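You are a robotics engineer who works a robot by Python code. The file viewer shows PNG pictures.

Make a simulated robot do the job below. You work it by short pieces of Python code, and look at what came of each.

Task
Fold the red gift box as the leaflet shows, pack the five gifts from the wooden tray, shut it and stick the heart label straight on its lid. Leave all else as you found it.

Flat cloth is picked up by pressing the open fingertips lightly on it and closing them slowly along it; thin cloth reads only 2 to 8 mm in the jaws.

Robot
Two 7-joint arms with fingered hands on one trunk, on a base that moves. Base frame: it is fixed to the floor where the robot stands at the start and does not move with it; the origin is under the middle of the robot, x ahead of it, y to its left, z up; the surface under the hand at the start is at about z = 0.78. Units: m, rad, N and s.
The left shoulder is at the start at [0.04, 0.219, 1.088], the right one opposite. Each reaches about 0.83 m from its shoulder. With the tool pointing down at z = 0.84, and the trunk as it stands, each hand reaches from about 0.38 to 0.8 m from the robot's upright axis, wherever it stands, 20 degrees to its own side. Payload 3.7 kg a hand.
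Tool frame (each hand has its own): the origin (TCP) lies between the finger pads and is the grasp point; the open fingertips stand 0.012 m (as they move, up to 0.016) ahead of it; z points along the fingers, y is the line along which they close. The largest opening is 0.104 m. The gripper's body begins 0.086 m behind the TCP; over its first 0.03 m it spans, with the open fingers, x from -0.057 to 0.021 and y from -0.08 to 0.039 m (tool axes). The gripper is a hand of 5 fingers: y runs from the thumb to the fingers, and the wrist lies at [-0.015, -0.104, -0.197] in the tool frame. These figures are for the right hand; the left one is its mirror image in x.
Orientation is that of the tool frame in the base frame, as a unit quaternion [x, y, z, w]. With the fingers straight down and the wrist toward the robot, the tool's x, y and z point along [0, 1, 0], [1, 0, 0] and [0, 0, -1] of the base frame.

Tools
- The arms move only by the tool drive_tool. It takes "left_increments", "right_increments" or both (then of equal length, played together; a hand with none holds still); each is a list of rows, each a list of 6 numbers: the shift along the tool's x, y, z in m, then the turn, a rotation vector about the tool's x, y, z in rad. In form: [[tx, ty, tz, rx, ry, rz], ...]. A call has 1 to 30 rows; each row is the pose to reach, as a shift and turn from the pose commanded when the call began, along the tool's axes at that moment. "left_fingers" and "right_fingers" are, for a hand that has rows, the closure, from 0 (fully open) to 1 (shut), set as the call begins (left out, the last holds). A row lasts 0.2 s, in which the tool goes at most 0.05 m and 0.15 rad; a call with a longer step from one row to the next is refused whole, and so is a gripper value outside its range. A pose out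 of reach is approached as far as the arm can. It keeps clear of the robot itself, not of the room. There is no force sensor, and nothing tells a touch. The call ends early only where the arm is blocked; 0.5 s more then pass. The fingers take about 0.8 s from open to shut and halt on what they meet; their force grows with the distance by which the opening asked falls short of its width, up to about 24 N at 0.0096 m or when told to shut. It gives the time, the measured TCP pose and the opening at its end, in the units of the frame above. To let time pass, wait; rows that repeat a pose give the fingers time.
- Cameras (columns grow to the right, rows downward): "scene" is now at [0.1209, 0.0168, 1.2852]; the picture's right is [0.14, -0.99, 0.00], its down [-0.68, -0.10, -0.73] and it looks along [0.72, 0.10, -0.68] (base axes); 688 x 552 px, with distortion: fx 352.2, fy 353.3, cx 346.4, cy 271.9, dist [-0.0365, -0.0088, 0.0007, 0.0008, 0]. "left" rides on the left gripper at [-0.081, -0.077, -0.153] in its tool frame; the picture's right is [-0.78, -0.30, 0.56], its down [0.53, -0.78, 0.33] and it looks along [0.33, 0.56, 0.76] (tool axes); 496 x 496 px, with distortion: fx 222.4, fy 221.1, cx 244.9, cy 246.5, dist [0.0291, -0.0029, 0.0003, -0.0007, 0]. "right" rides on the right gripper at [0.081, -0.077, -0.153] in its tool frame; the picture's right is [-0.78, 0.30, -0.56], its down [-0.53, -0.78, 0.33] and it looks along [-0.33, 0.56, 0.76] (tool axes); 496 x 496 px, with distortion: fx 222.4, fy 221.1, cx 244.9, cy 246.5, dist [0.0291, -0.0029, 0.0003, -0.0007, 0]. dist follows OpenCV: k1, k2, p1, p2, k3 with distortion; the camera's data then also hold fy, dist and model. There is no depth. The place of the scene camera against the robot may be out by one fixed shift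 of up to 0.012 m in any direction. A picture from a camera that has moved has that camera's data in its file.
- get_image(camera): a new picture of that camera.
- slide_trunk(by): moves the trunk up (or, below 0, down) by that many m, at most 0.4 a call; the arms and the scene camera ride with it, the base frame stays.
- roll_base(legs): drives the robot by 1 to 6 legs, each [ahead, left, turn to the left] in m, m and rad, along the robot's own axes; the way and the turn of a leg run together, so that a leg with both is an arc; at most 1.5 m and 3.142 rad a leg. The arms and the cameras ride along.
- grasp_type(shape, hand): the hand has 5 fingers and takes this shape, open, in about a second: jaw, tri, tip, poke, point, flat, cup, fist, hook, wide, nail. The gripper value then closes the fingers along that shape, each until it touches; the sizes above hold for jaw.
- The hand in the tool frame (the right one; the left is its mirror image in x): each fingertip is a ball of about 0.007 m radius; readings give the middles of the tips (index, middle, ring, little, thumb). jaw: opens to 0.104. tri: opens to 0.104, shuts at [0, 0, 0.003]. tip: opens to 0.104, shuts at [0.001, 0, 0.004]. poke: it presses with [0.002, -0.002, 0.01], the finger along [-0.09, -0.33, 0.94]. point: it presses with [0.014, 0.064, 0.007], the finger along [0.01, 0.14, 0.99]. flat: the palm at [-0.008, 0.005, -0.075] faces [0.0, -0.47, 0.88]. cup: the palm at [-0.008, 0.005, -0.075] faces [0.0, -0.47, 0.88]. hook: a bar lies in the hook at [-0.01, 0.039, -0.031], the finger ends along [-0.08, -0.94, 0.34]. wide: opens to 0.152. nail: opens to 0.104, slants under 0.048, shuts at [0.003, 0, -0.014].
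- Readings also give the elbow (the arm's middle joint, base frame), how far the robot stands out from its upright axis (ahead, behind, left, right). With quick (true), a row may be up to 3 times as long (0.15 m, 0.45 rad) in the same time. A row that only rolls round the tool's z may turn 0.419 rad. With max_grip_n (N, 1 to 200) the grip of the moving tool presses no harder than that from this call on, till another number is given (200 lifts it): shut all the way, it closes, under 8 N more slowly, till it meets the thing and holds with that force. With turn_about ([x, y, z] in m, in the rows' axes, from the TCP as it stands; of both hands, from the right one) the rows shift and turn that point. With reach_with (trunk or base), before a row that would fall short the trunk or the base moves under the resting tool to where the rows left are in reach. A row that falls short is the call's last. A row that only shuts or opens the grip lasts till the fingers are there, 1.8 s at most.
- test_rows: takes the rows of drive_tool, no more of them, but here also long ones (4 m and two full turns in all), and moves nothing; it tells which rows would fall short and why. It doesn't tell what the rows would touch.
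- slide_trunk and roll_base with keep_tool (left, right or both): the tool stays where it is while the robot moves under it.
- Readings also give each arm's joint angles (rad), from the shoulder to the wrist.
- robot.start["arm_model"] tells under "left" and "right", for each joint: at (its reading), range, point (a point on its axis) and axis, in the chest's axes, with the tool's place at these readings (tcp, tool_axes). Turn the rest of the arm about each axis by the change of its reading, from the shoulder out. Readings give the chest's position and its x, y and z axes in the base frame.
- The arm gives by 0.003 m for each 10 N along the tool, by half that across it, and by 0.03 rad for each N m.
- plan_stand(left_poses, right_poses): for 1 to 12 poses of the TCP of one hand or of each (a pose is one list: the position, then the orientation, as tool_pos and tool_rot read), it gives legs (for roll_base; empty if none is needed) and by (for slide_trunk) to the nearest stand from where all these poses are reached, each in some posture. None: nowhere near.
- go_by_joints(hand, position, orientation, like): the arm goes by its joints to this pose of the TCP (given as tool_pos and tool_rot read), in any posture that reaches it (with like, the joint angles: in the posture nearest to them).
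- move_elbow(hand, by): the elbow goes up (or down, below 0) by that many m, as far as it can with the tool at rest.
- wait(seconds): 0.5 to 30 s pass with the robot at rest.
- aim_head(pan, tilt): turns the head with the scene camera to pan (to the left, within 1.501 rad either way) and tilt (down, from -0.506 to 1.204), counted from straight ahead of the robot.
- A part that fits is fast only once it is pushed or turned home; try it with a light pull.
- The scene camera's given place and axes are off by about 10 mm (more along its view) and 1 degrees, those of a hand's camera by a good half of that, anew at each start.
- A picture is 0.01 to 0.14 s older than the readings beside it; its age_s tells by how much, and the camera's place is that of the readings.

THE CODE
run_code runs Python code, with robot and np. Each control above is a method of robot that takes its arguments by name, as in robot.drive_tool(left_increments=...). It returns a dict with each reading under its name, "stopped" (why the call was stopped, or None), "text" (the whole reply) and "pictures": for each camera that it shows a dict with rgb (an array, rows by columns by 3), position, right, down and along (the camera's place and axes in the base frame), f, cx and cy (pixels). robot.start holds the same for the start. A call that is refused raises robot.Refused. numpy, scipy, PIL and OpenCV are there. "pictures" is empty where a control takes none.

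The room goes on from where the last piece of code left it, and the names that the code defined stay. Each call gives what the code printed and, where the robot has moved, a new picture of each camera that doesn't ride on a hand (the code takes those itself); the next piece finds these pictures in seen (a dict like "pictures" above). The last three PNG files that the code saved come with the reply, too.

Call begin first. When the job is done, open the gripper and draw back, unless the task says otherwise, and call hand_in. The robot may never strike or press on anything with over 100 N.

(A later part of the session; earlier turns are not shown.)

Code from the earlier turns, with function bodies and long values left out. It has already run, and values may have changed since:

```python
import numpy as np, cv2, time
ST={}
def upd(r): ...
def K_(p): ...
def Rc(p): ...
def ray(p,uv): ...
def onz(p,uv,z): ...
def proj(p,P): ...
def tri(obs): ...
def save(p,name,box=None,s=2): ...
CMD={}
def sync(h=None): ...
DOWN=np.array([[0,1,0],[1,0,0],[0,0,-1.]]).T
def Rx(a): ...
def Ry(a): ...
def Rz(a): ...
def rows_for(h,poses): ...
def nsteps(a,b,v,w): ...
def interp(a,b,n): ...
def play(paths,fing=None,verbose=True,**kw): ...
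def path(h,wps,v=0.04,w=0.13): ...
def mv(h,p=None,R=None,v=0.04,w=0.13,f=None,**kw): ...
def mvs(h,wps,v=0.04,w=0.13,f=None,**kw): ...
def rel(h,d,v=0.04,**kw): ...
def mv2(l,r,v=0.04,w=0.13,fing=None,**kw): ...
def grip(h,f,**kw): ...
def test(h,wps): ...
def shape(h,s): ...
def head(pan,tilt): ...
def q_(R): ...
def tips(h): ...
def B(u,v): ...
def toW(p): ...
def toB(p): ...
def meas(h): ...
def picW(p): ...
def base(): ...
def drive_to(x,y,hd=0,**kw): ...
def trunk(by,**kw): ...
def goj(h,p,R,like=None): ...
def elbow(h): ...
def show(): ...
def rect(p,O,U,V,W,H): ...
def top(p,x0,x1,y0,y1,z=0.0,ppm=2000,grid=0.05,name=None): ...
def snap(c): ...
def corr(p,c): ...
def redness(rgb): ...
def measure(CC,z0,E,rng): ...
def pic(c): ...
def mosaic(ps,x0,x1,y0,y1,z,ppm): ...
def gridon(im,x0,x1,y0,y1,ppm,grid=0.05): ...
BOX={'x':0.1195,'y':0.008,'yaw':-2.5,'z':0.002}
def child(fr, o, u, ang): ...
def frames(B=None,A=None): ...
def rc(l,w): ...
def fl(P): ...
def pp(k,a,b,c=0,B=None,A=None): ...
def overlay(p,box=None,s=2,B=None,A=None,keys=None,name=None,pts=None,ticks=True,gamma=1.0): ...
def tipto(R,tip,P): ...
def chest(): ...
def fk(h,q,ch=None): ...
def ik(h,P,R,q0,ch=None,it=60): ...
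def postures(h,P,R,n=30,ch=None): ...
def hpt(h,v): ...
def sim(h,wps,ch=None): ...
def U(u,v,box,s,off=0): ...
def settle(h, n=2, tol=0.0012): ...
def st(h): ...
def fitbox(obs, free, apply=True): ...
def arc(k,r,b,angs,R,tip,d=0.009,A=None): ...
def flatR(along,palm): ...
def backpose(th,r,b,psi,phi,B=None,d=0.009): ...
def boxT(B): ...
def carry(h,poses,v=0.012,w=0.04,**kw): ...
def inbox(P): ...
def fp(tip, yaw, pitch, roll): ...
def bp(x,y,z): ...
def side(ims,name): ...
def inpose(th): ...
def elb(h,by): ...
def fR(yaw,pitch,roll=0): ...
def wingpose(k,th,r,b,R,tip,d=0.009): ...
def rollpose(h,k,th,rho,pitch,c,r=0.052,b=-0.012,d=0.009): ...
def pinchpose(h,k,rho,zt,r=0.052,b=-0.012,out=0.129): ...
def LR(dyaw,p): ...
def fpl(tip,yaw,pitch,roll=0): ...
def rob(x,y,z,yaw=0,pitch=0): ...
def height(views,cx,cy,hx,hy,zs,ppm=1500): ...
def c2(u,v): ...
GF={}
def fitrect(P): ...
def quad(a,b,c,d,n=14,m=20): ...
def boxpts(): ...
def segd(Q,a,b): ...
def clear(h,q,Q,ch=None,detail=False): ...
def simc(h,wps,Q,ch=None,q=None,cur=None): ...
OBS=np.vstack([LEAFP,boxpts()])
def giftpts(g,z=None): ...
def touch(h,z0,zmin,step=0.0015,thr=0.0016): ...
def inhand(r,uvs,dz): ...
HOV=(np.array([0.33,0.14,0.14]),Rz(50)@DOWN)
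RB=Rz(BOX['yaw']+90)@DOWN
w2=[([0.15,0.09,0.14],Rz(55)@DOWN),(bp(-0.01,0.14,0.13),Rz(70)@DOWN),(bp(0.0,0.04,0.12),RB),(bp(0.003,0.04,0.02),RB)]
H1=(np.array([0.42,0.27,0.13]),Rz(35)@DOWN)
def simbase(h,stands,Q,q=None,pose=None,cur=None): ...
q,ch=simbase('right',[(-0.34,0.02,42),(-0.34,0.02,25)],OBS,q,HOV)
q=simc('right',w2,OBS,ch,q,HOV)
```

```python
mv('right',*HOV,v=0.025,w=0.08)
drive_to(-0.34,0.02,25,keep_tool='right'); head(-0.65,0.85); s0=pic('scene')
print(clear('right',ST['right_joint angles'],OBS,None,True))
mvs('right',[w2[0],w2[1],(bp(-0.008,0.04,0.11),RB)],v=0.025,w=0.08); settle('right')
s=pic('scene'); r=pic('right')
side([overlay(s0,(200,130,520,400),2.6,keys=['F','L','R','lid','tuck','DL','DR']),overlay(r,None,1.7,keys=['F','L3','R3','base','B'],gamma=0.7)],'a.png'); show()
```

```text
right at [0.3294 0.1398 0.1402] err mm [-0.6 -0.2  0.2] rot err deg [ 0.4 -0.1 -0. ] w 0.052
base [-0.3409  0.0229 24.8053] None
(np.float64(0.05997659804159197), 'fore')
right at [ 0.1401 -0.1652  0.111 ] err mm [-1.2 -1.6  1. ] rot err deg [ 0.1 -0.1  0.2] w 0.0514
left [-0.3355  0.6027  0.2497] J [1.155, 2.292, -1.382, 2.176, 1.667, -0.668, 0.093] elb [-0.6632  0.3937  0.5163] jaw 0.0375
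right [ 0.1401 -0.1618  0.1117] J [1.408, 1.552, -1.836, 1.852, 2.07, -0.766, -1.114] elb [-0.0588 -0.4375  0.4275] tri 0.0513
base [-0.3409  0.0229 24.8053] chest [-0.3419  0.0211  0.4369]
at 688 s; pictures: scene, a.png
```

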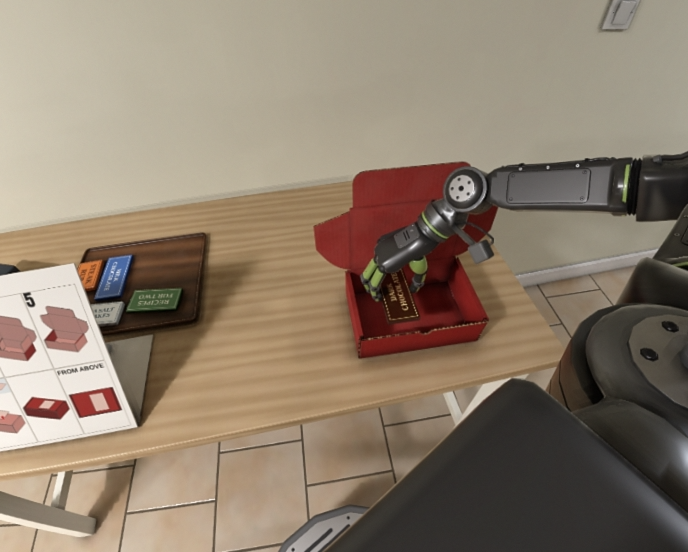

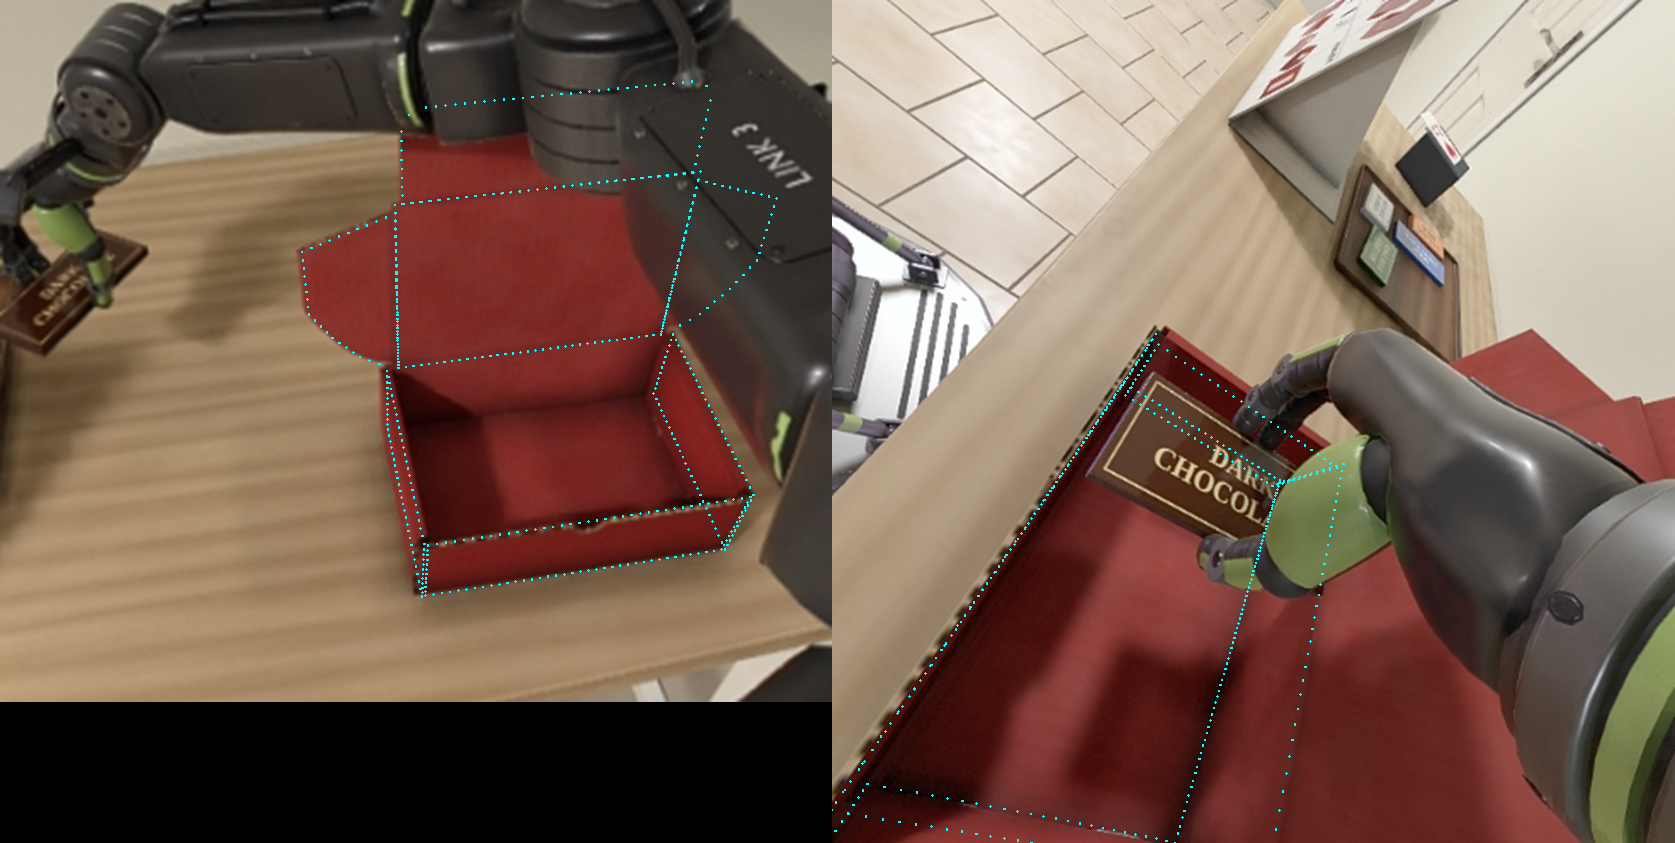

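```python
mv('right',bp(0.001,0.043,0.095),v=0.015); mv('right',bp(0.001,0.043,0.03),v=0.012); mv('right',bp(0.001,0.043,0.0145),v=0.005)
grip('right',0.34)
mv('right',bp(-0.003,0.043,0.11),v=0.02)
r=pic('right'); s=pic('scene')
side([overlay(s,(290,180,520,400),3.4,keys=[],gamma=0.7),overlay(r,None,1.6,keys=['F','L3','R3','base','B'],gamma=0.7)],'a.png')
```

```text
right at [ 0.1485 -0.1594  0.0967] err mm [-1.9  1.8  1.7] rot err deg [-0.3  0.4  0.1] w 0.0513
right at [ 0.1484 -0.1591  0.0302] err mm [-2.   2.1  0.2] rot err deg [-0.3  0.4  0.1] w 0.0518
right at [ 0.1491 -0.1607  0.0154] err mm [-1.3  0.5  0.9] rot err deg [-0.3  0.4  0.1] w 0.0515
right at [ 0.1489 -0.1609  0.0154] err mm [-1.5  0.3  0.9] rot err deg [-0.2  0.3  0.1] w 0.0709
right at [ 0.1454 -0.161   0.1109] err mm [-1.  -0.1  0.9] rot err deg [-0.2  0.2  0.1] w 0.0694
at 694 s; pictures: scene, a.png
```

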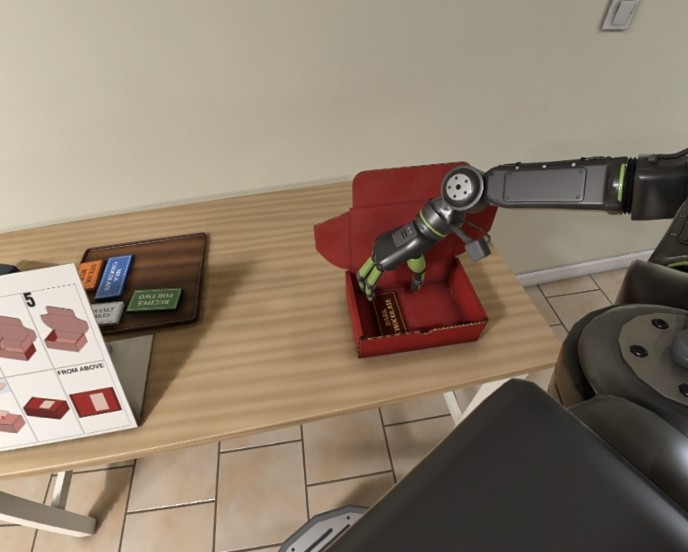

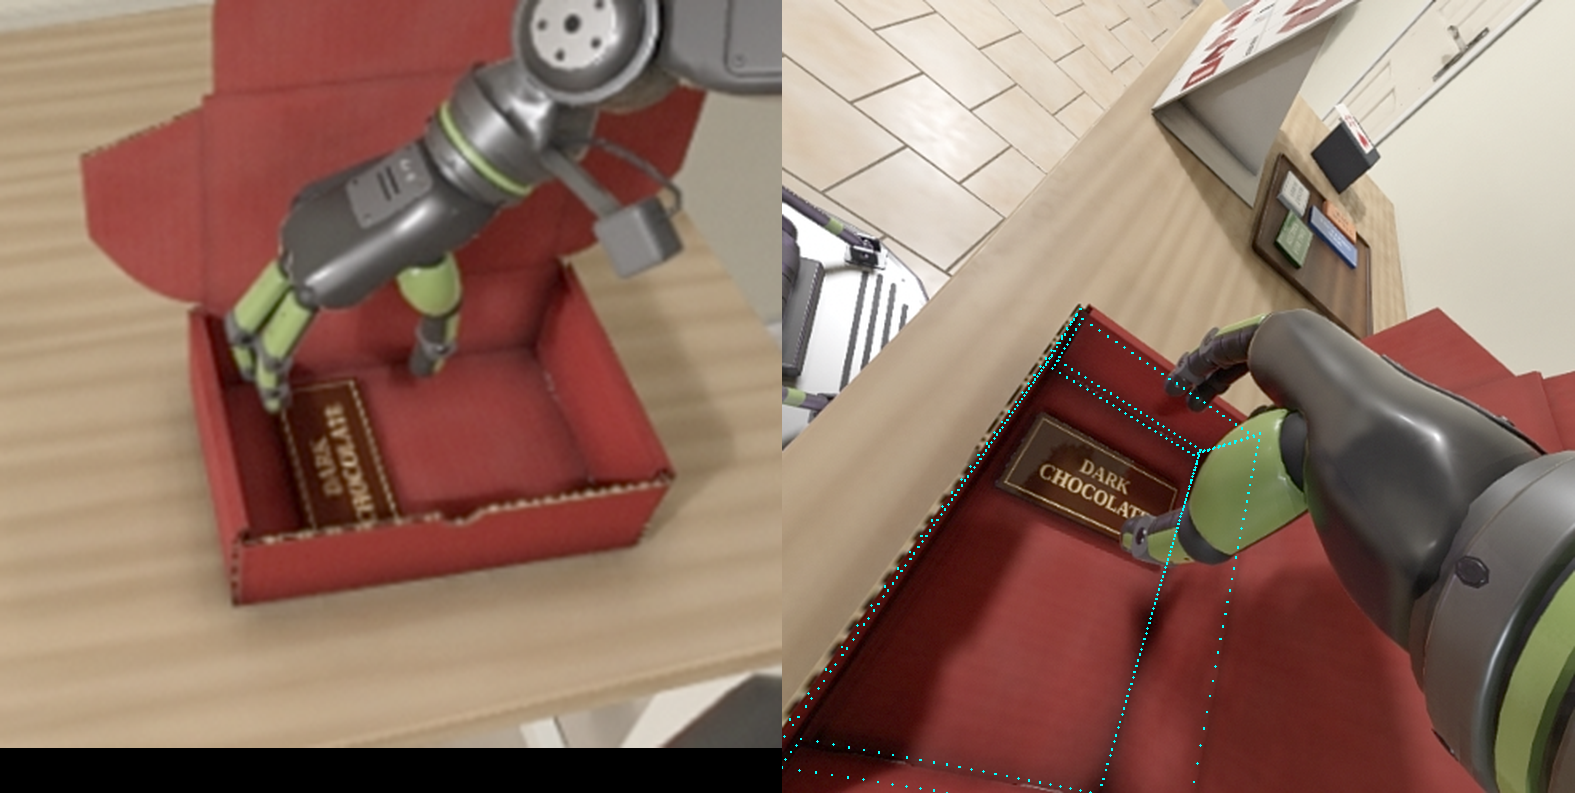

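```python
src=r'''
import io,contextlib
def chk(h,wps):
    q=np.array(ST[h+'_joint angles']); cur=CMD[h]; em=0; cm=(9,'')
    for wp in wps:
        wp=(cur[0] if wp[0] is None else np.array(wp[0],float),cur[1] if wp[1] is None else wp[1])
        for p,R in interp(cur,wp,nsteps(cur,wp,0.03,0.13)): q,e=ik(h,p,R,q); em=max(em,e); cm=min(cm,clear(h,q,OBS,None,True))
        cur=wp
    return em,cm,q
def gmv(h,wps,thr=0.02,**kw):
    em,cm,q=chk(h,wps)
    if em>0.005 or cm[0]<thr: raise RuntimeError('guard: err %.3f clr %.3f %s q %s'%(em,*cm,np.round(q,2)))
    t=test(h,wps)
    if not t.startswith('every'): raise RuntimeError(t[:300])
    r=mvs(h,wps,verbose=False,**kw)
    if r['stopped']: raise RuntimeError('stopped')
    return r
def gbase(h,x,y,hd,thr=0.03):
    q=np.array(ST[h+'_joint angles']); cur=base(); cz=chest()[0][2]; em=0; cm=(9,'')
    for s_ in [(x,y,cur[2]),(x,y,hd)]:
        s_=np.array(s_,float)
        for a in np.linspace(0,1,12)[1:]:
            c=cur+(s_-cur)*a; ch=(np.array([c[0],c[1],cz]),Rz(c[2])); q,e=ik(h,*CMD[h],q,ch); em=max(em,e); cm=min(cm,clear(h,q,OBS,ch,True))
        cur=s_
    if em>0.005 or cm[0]<thr: raise RuntimeError('base guard: err %.3f clr %.3f %s q %s'%(em,*cm,np.round(q,2)))
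    want=CMD[h]; drive_to(x,y,hd,keep_tool=h)
    if np.linalg.norm(base()[:2]-[x,y])>0.02 or abs(base()[2]-hd)>3: raise RuntimeError('base short')
def elbto(h,z):
    d=z-elbow(h)[2]
    if abs(d)>0.015: elb(h,float(d))
'''
open('/workdir/h8.py','w').write(src); exec(src)
def go_pick():
    gmv('right',[w2[1],w2[0],HOV]); elbto('right',0.42)
    gbase('right',-0.34,0.02,42); gbase('right',-0.25,0.2,42); elbto('right',0.44)
    gmv('right',[H1]); elbto('right',0.43)
    gbase('right',-0.2,0.33,42); gbase('right',-0.18,0.36,55); elbto('right',0.45)
    head(-0.75,0.95)
go_pick(); show()
g=GF['steak']; Rg=Rz(g['yaw']-90)@DOWN
wp=[([g['c'][0]+0.01,g['c'][1]-0.05,0.12],Rz(20)@DOWN),([g['c'][0],g['c'][1],0.10],Rg),([g['c'][0],g['c'][1],0.015],Rg)]
q=simc('right',wp,OBS)
```

```text
right J [1.517, 0.541, -1.85, 1.108, 1.55, -0.642, 0.194] [ 0.1084 -0.1756  0.4157] None
base [-0.341   0.0213 42.0513] None
base [-0.2554  0.2004 42.567 ] None
base [-0.2009  0.3325 41.7649] None
base [-0.1768  0.3573 55.4585] None
left [-0.4676  0.8579  0.2505] J [1.157, 2.292, -1.382, 2.176, 1.667, -0.67, 0.093] elb [-0.6417  0.5105  0.5183] jaw 0.0375
right [0.4196 0.2728 0.1314] J [1.382, 2.084, -1.869, 2.091, 0.965, -0.555, 0.689] elb [ 0.1824 -0.0083  0.4574] tri 0.0694
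base [-0.1768  0.3573 55.4585] chest [-0.1784  0.3556  0.4358]
err 0.000 clr 0.092 cam q [ 1.58  1.46 -1.99  2.    0.69 -1.05  1.51] elb [0.32 0.13 0.43]
err 0.000 clr 0.083 wr q [ 1.52  1.16 -1.98  1.87  0.74 -1.32  1.94] elb [0.34 0.22 0.42]
err 0.000 clr 0.068 hand q [ 1.34  1.05 -2.03  1.71  0.63 -1.17  2.09] elb [0.34 0.25 0.39]
at 716 s; pictures: scene
```

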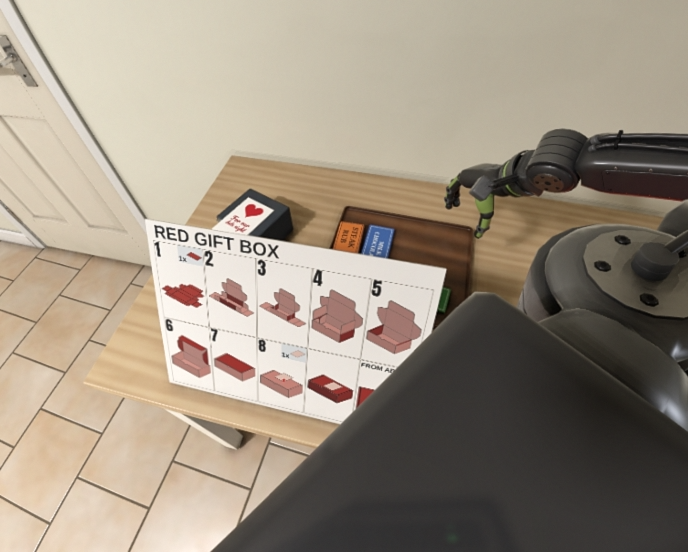

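```python
grip('right',0.0,max_grip_n=200)
gmv('right',wp[:2]); gmv('right',[([g['c'][0],g['c'][1],0.04],Rg)],v=0.02); settle('right')
r=pic('right'); s=pic('scene'); show(); print(tips('right'))
side([overlay(r,(80,130,380,430),2.8,keys=[],pts=giftpts(g),gamma=0.7),overlay(s,(280,150,480,330),4,keys=[],pts=np.vstack([giftpts(g),tips('right')]),gamma=0.7)],'a.png')
```

```text
right at [0.4202 0.2741 0.1315] err mm [0.5 0.8 0.1] rot err deg [-0.1  0.2 -0. ] w 0.0973
left [-0.4682  0.8598  0.2494] J [1.159, 2.293, -1.368, 2.175, 1.677, -0.682, 0.087] elb [-0.6412  0.509   0.5145] jaw 0.0375
right [0.4256 0.4996 0.0393] J [1.405, 1.103, -2.021, 1.773, 0.663, -1.206, 2.033] elb [0.3398 0.2396 0.3988] tri 0.0973
base [-0.1768  0.3573 55.4585] chest [-0.1772  0.3576  0.4327]
[[0.4823 0.5089 0.0361]
 [0.485  0.4923 0.035 ]
 [0.4185 0.4751 0.0955]
 [0.4179 0.464  0.1008]
 [0.3657 0.4992 0.0383]]
at 728 s; pictures: scene, a.png
```

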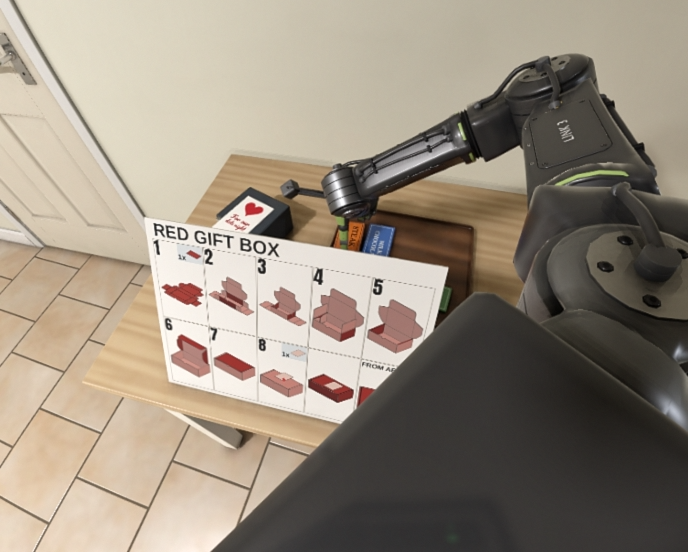

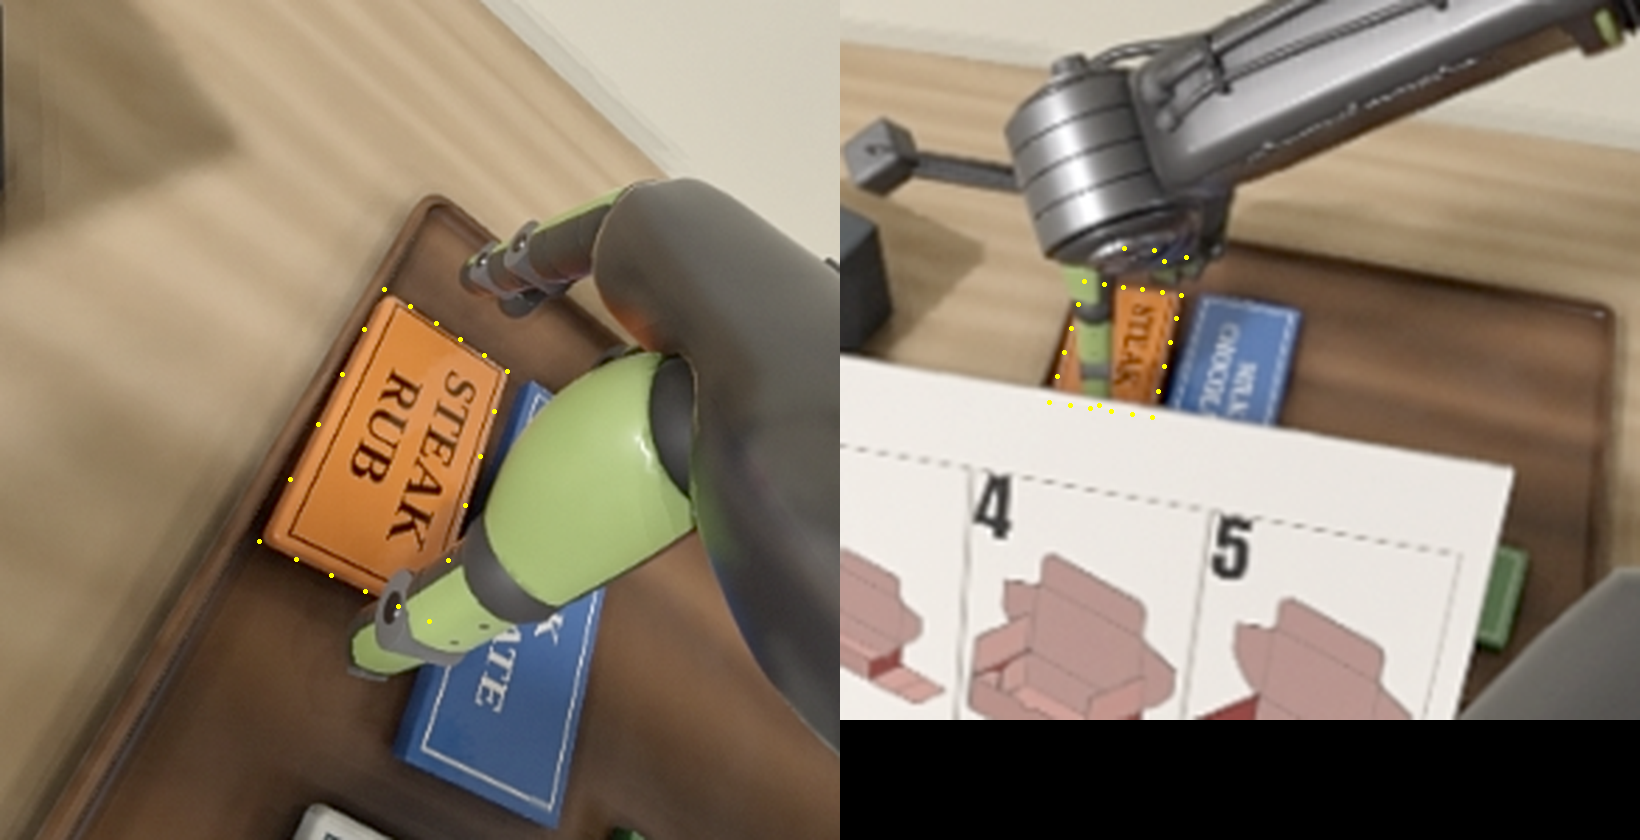

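```python
def pickup(g,force=10,dxy=(0,0)):
    P=np.array([g['c'][0]+dxy[0],g['c'][1]+dxy[1],0.03]); mv('right',P,v=0.01,verbose=False)
    z,e=touch('right',0.022,0.011)
    P[2]=z+0.002; mv('right',P.copy(),verbose=False); zt=meas('right')[0][2]; print('grasp z',zt,tips('right')[[0,1,4],2])
    if zt>0.0195: raise RuntimeError('too high')
    grip('right',1,max_grip_n=force)
    rel('right',[0,0,0.035],v=0.008); print(ST['right_fingertips'])
    r=pic('right'); s=pic('scene')
    side([overlay(r,(80,130,380,430),2.8,keys=[],pts=giftpts(g,g['c'][2]+0.035),gamma=0.7),overlay(s,(300,150,500,330),4,keys=[],gamma=0.7)],'a.png'); return r
r=pickup(g,12,(0.0015,0))
```

```text
touch [(20.5, np.float64(20.2)), (19.0, np.float64(18.7)), (17.5, np.float64(16.4)), (16.0, np.float64(16.2)), (14.5, np.float64(16.4))]
grasp z 0.017599999999999946 [0.0146 0.0132 0.0163]
right at [0.4282 0.5007 0.0176] err mm [ 1.4 -1.   1.1] rot err deg [-0.2  0.   0.1] w 0.0899
right at [0.4284 0.4989 0.0526] err mm [ 1.6 -2.8  1.1] rot err deg [-0.1  0.2 -0. ] w 0.088
[[0.0075, 0.0502, 0.0051], [-0.0076, 0.0501, 0.0038], [-0.0249, -0.0063, -0.0649], [-0.036, -0.0077, -0.0686], [0.0003, -0.0499, 0.0034]]
at 737 s; pictures: scene, a.png
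```

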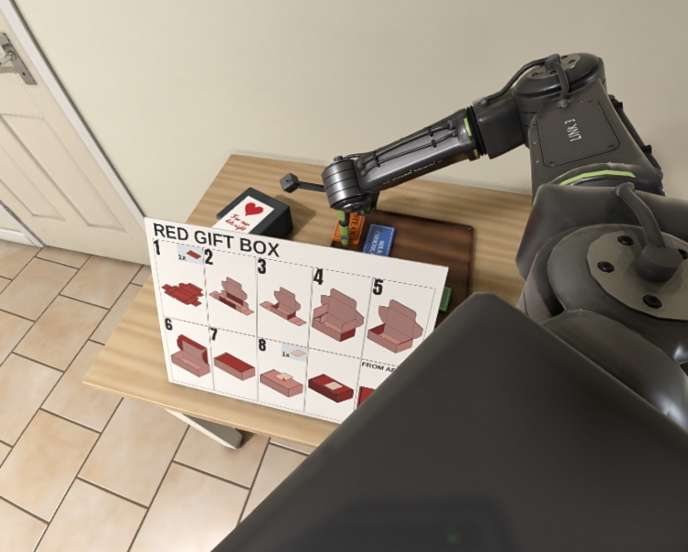

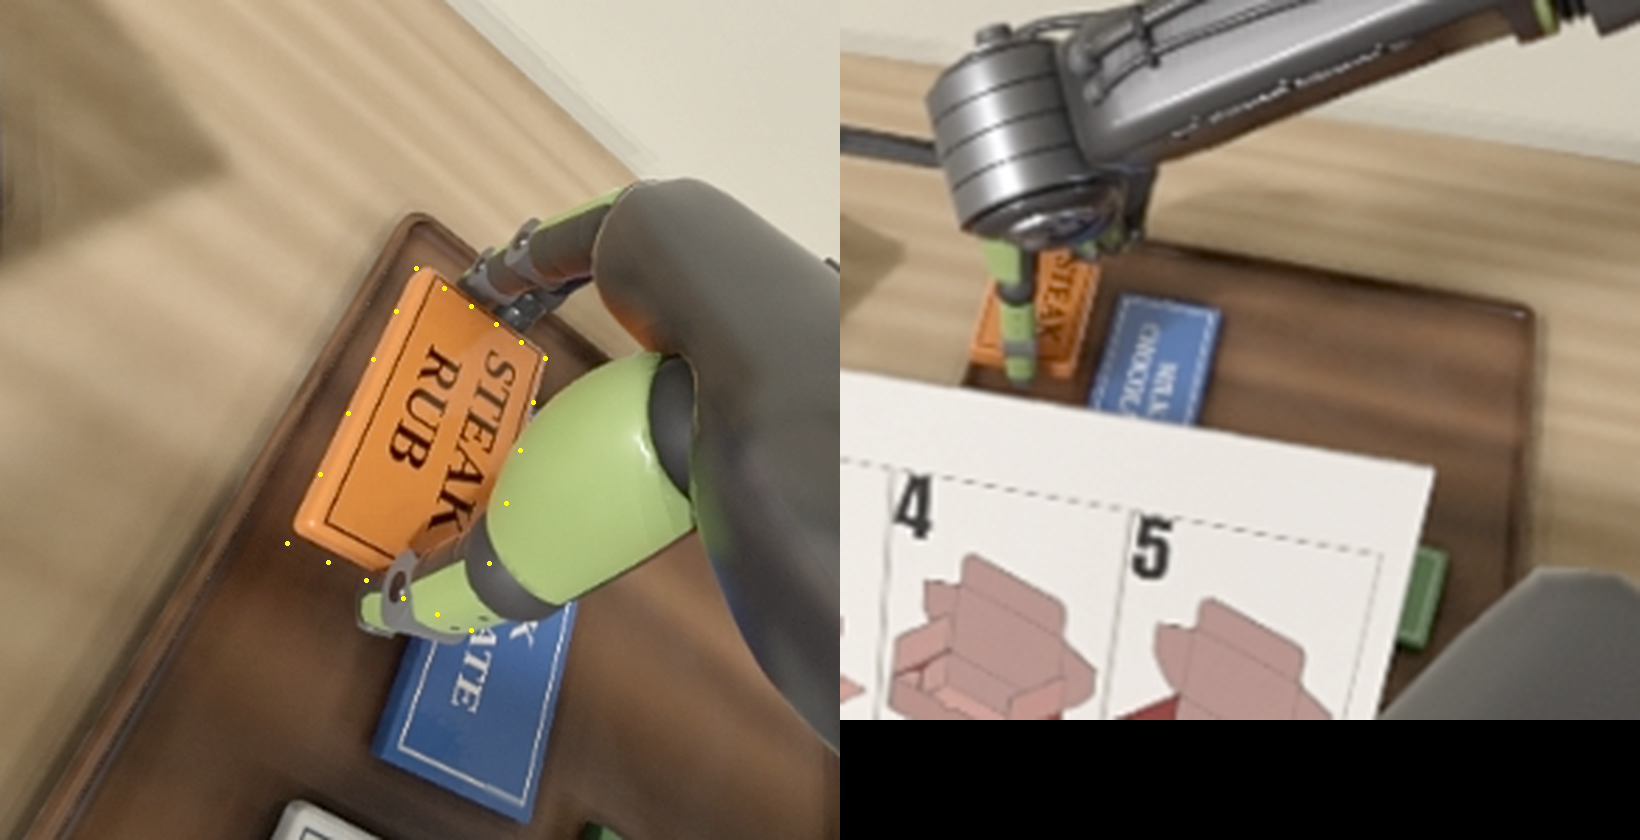

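```python
def go_place(first=()):
    gmv('right',list(first)+[H1],v=0.025,w=0.08); elbto('right',0.46)
    gbase('right',-0.2,0.33,42); elbto('right',0.44); gbase('right',-0.25,0.2,42); elbto('right',0.42)
    gmv('right',[HOV],v=0.025,w=0.08); elbto('right',0.43)
    gbase('right',-0.36,0.02,25); head(-0.65,0.85); print('w',ST['right_grip_width'])
go_place([([g['c'][0],g['c'][1],0.10],None),([g['c'][0]+0.01,g['c'][1]-0.05,0.12],Rz(20)@DOWN)])
RB0=Rz(BOX['yaw'])@DOWN
wq=[([0.16,0.09,0.14],Rz(40)@DOWN),(bp(-0.01,0.12,0.12),Rz(15)@DOWN),(bp(-0.006,-0.04,0.11),RB0)]
simc('right',wq+[(bp(-0.003,-0.04,0.015),RB0)],OBS)
gmv('right',wq,v=0.025,w=0.08); settle('right')
r=pic('right'); s=pic('scene')
side([overlay(s,(290,180,520,400),3.4,keys=['F'],gamma=0.7),overlay(r,None,1.6,keys=['F','L3','R3','base','B'],gamma=0.7)],'a.png')
```

```text
base [-0.1991  0.3278 41.994 ] None
base [-0.2518  0.2011 42.2805] None
base [-0.3559  0.0235 24.8626] None
w 0.0869
err 0.000 clr 0.065 fore q [ 1.39  0.87 -1.68  1.97  0.8  -1.01  1.07] elb [ 0.07 -0.28  0.39]
err 0.000 clr 0.041 hand q [ 1.27  1.34 -1.71  2.25  0.57 -1.08  1.39] elb [-0.02 -0.4   0.41]
err 0.000 clr 0.045 hand q [ 1.21  1.74 -1.76  2.23  0.52 -0.9   1.48] elb [-0.12 -0.46  0.44]
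err 0.000 clr 0.029 hand q [ 1.1   1.53 -1.95  2.03  0.18 -0.8   1.83] elb [-0.07 -0.43  0.42]
at 764 s; pictures: scene, a.png
```

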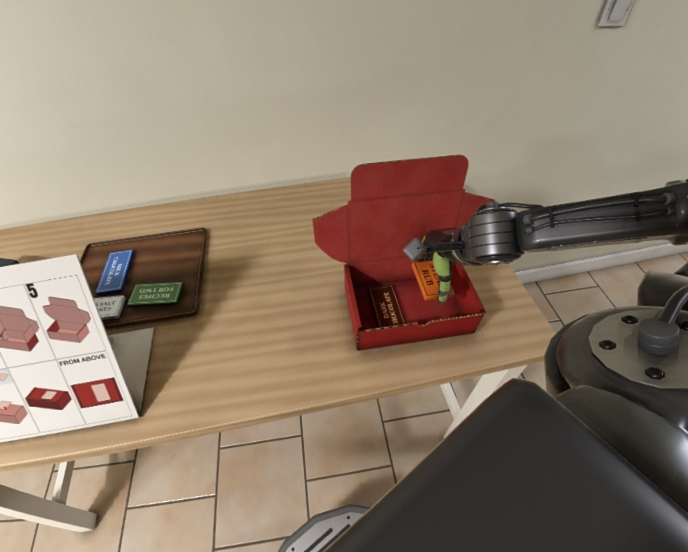

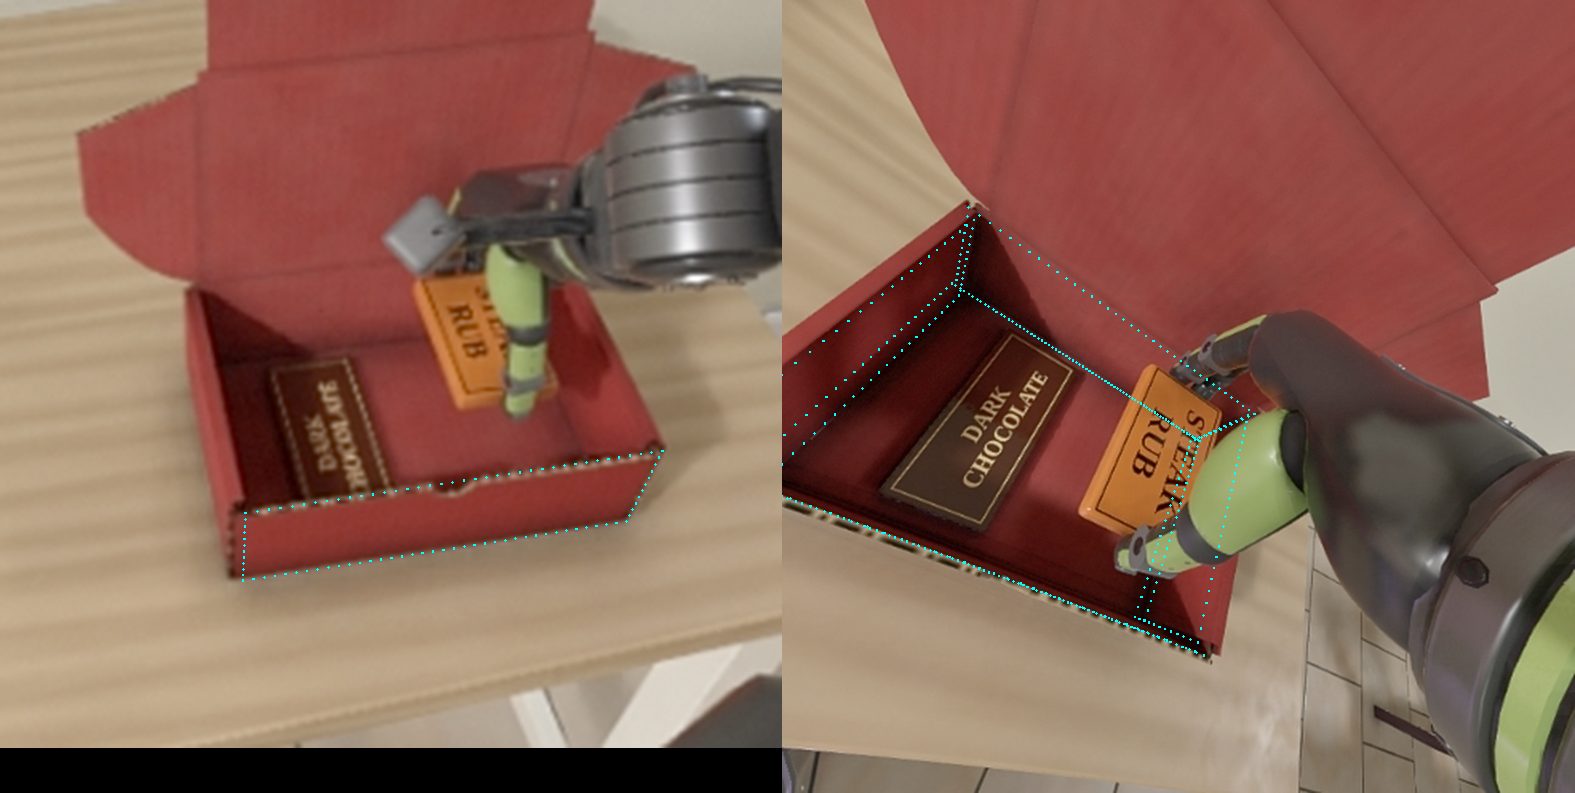

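```python
import inspect, time
show()
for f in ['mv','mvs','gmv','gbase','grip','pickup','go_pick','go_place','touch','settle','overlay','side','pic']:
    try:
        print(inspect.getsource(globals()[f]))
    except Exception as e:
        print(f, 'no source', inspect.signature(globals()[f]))
```

```text
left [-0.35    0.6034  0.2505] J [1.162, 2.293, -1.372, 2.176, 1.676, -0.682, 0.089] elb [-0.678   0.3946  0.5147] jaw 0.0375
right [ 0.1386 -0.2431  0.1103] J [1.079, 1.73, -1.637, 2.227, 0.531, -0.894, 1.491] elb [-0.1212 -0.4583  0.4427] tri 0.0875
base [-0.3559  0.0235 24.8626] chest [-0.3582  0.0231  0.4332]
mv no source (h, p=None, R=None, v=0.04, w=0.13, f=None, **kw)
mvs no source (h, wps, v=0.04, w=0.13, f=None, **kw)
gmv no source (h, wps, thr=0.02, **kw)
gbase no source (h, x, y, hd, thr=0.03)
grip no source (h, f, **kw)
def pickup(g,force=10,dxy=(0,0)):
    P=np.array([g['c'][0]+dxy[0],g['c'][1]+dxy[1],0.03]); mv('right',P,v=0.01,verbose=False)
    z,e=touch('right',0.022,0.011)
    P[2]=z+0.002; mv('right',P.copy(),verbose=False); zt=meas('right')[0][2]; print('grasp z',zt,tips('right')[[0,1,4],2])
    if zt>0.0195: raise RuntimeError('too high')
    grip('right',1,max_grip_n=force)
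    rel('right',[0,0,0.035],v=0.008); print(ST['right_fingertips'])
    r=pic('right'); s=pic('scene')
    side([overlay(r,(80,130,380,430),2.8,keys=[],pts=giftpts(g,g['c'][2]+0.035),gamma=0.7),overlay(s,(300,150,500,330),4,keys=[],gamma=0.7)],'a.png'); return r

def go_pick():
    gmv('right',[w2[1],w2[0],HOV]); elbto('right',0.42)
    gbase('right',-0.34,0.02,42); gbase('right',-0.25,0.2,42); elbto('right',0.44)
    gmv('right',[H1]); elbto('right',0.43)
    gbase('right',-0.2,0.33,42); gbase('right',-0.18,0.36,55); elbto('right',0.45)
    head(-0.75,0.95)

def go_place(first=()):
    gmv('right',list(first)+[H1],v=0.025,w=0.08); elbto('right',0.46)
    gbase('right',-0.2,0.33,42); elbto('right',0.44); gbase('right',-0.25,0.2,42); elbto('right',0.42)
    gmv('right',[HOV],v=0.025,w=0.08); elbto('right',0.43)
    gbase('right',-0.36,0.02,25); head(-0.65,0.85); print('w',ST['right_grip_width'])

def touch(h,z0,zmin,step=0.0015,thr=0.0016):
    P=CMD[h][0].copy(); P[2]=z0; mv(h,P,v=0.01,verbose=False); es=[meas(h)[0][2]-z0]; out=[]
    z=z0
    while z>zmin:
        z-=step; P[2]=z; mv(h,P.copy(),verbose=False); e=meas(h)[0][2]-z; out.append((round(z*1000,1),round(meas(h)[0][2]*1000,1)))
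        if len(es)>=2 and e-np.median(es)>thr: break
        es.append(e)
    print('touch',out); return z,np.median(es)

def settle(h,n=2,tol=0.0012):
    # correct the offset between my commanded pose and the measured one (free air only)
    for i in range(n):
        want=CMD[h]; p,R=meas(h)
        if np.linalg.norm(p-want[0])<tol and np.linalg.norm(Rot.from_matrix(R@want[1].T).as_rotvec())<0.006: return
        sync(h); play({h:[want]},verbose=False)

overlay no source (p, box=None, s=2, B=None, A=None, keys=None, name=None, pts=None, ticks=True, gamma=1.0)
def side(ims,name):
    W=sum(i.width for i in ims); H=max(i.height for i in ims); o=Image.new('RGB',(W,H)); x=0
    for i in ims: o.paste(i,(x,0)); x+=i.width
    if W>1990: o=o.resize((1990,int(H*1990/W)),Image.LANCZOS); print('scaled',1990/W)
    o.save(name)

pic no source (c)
at 764 s; pictures: none, as the robot has not moved
```

```python
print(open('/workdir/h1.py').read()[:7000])
mv('right',bp(-0.003,-0.04,0.05),RB0,v=0.015)
r=pic('right'); s=pic('scene')
side([overlay(r,(60,90,420,450),2.5,gamma=0.7),overlay(s,(200,130,520,450),3,gamma=0.7)],'a.png')
print(ST['right_grip_width'])
```

```text
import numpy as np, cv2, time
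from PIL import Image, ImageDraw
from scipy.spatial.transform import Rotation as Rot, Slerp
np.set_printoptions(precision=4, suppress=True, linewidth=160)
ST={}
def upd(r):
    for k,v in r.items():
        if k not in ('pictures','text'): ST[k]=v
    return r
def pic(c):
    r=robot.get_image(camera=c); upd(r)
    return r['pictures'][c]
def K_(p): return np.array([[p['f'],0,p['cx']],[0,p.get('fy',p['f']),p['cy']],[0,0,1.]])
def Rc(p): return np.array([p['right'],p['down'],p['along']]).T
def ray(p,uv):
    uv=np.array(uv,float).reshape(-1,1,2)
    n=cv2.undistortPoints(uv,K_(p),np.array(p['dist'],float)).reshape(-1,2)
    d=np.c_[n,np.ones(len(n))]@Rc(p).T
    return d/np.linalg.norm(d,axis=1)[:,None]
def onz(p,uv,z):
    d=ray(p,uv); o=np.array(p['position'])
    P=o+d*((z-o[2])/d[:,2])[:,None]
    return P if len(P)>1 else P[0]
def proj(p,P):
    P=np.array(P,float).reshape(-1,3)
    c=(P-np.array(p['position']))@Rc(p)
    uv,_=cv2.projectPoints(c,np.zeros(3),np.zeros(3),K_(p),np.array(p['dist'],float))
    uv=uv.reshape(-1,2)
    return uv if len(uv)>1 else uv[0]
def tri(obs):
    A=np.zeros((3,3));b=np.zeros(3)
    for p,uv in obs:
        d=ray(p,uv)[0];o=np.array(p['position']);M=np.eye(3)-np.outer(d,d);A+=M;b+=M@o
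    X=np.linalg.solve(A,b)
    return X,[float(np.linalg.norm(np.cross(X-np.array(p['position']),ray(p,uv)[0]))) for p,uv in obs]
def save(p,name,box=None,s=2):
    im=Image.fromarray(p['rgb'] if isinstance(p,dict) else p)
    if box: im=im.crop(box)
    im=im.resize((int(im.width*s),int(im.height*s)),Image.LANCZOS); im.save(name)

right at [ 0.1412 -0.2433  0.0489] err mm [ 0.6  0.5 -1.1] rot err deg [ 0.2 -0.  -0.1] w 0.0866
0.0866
at 765 s; pictures: scene, a.png
```

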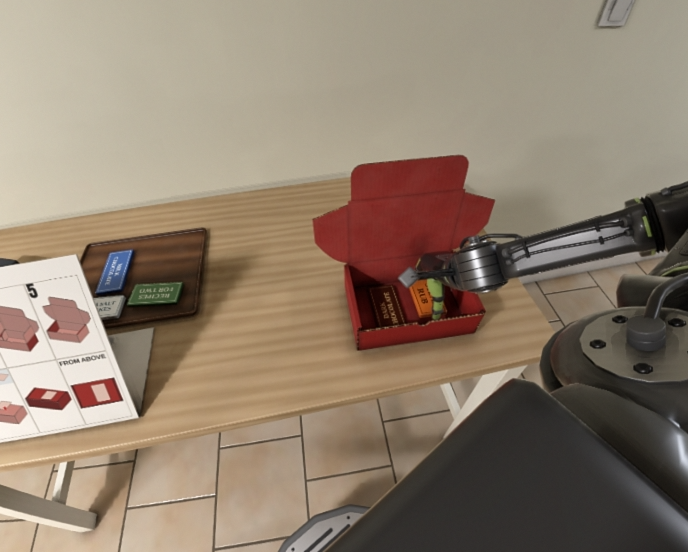

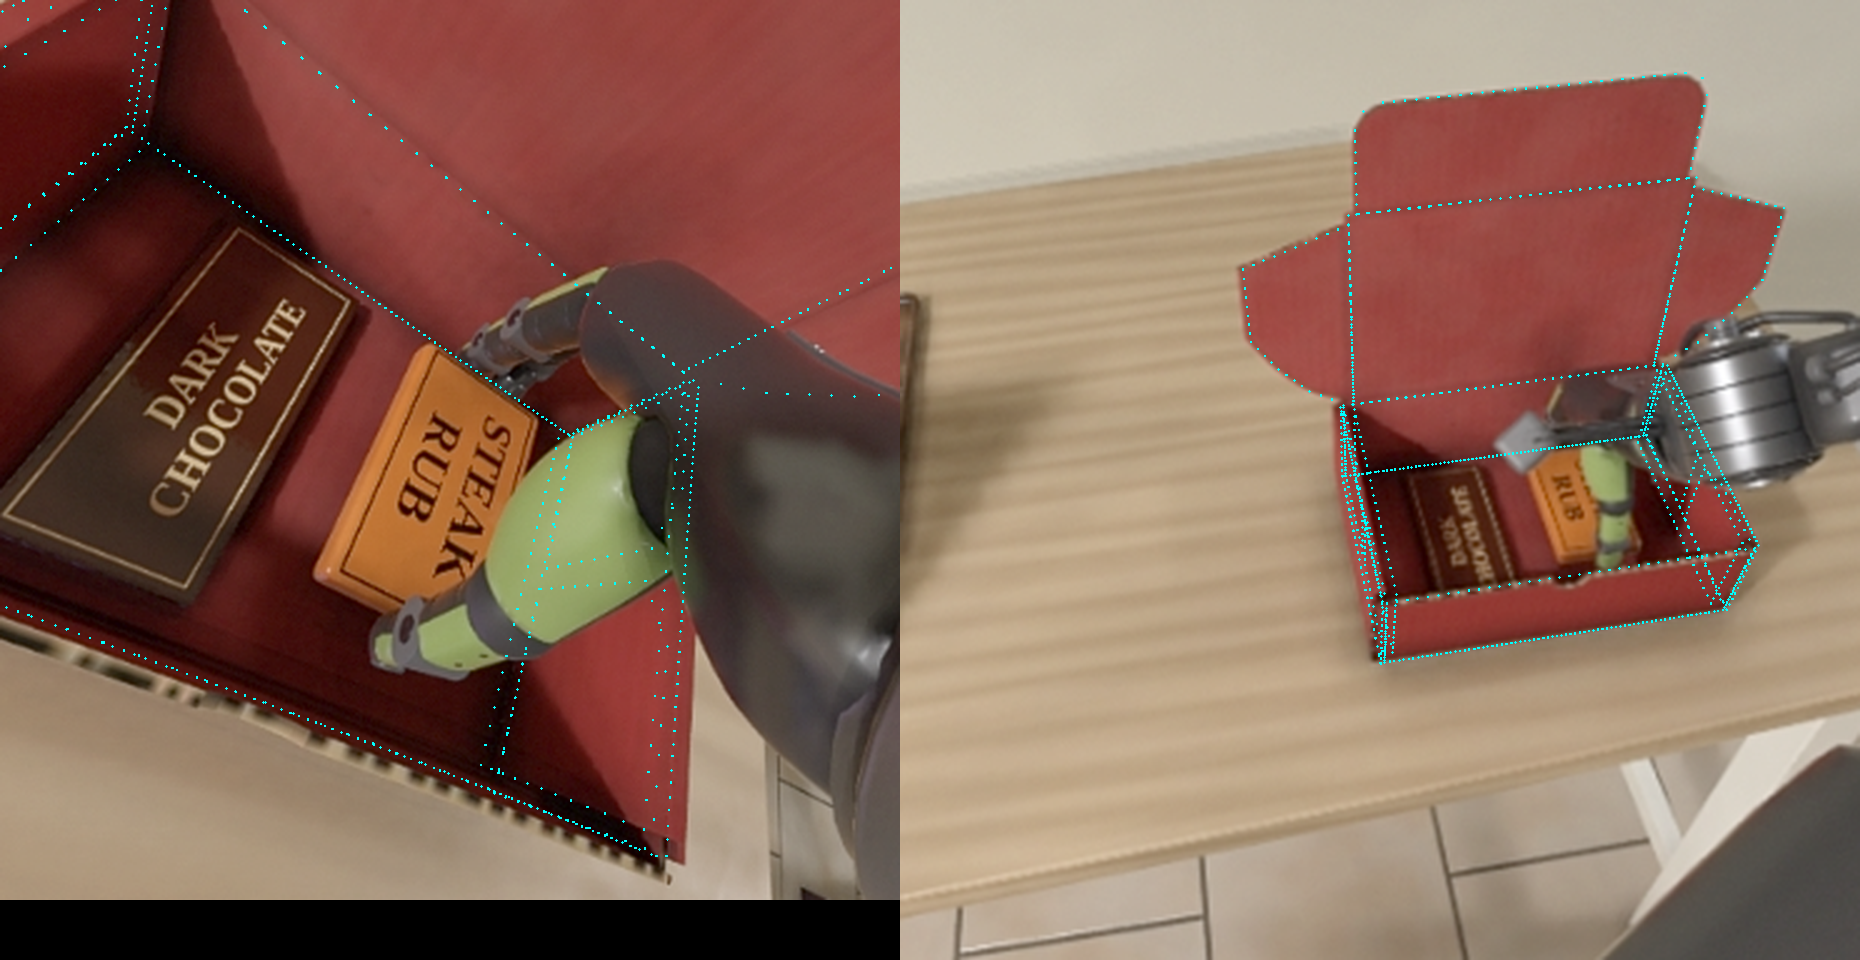

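```python
mv('right',bp(-0.003,-0.04,0.025),RB0,v=0.01)
mv('right',bp(-0.003,-0.04,0.0148),RB0,v=0.004)
print(tips('right'))
grip('right',0.03)
print(ST['right_grip_width'])
mv('right',bp(-0.003,-0.04,0.05),RB0,v=0.01)
r=pic('right')
mv('right',bp(-0.006,-0.04,0.11),RB0,v=0.02)
s=pic('scene')
side([overlay(r,(60,90,420,450),2.5,gamma=0.7),overlay(s,(200,130,520,450),3,gamma=0.7)],'a.png')
print(wq,w2,HOV)
```

```text
right at [ 0.1406 -0.2424  0.0239] err mm [-0.1  1.3 -1.1] rot err deg [ 0.3 -0.1  0.1] w 0.0865
right at [ 0.1407 -0.2399  0.0157] err mm [0.1 3.8 0.9] rot err deg [ 0.2 -0.3  0.2] w 0.088
[[ 0.1913 -0.2356  0.012 ]
 [ 0.1886 -0.2522  0.0118]
 [ 0.1334 -0.2648  0.0806]
 [ 0.1319 -0.2768  0.0854]
 [ 0.0897 -0.2362  0.0127]]
right at [ 0.1405 -0.2438  0.0143] err mm [-0.2 -0.1 -0.5] rot err deg [ 0.  -0.3  0. ] w 0.0979
0.0979
right at [ 0.1416 -0.2428  0.0501] err mm [1.  1.  0.1] rot err deg [-0.  -0.2  0. ] w 0.0965
right at [ 0.1397 -0.2428  0.1093] err mm [ 2.   0.7 -0.7] rot err deg [-0.  -0.2  0. ] w 0.0965
[([0.16, 0.09, 0.14], array([[-0.6428,  0.766 ,  0.    ],
       [ 0.766 ,  0.6428,  0.    ],
       [ 0.    ,  0.    , -1.    ]])), (array([ 0.1448, -0.0836,  0.12  ]), array([[-0.2588,  0.9659,  0.    ],
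       [ 0.9659,  0.2588,  0.    ],
       [ 0.    ,  0.    , -1.    ]])), (array([ 0.1377, -0.2435,  0.11  ]), array([[ 0.0697,  0.9976,  0.    ],
       [ 0.9976, -0.0697,  0.    ],
       [ 0.    ,  0.    , -1.    ]]))] [([0.15, 0.09, 0.14], array([[-0.8192,  0.5736,  0.    ],
       [ 0.5736,  0.8192,  0.    ],
       [ 0.    ,  0.    , -1.    ]])), (array([ 0.1462, -0.0637,  0.13  ]), array([[-0.9397,  0.342 ,  0.    ],
       [ 0.342 ,  0.9397,  0.    ],
       [ 0.    ,  0.    , -1.    ]])), (array([ 0.1492, -0.1641,  0.12  ]), array([[-0.9976,  0.0697,  0.    ],
       [ 0.0697,  0.9976,  0.    ],
       [ 0.    ,  0.    , -1.    ]])), (array([ 0.1522, -0.1643,  0.02  ]), array([[-0.9976,  0.0697,  0.    ],
       [ 0.0697,  0.9976,  0.    ],
       [ 0.    ,  0.    , -1.    ]]))] (array([0.33, 0.14, 0.14]), array([[-0.766 ,  0.6428,  0.    ],
       [ 0.6428,  0.766 ,  0.    ],
       [ 0.    ,  0.    , -1.    ]]))
at 771 s; pictures: scene, a.png
```

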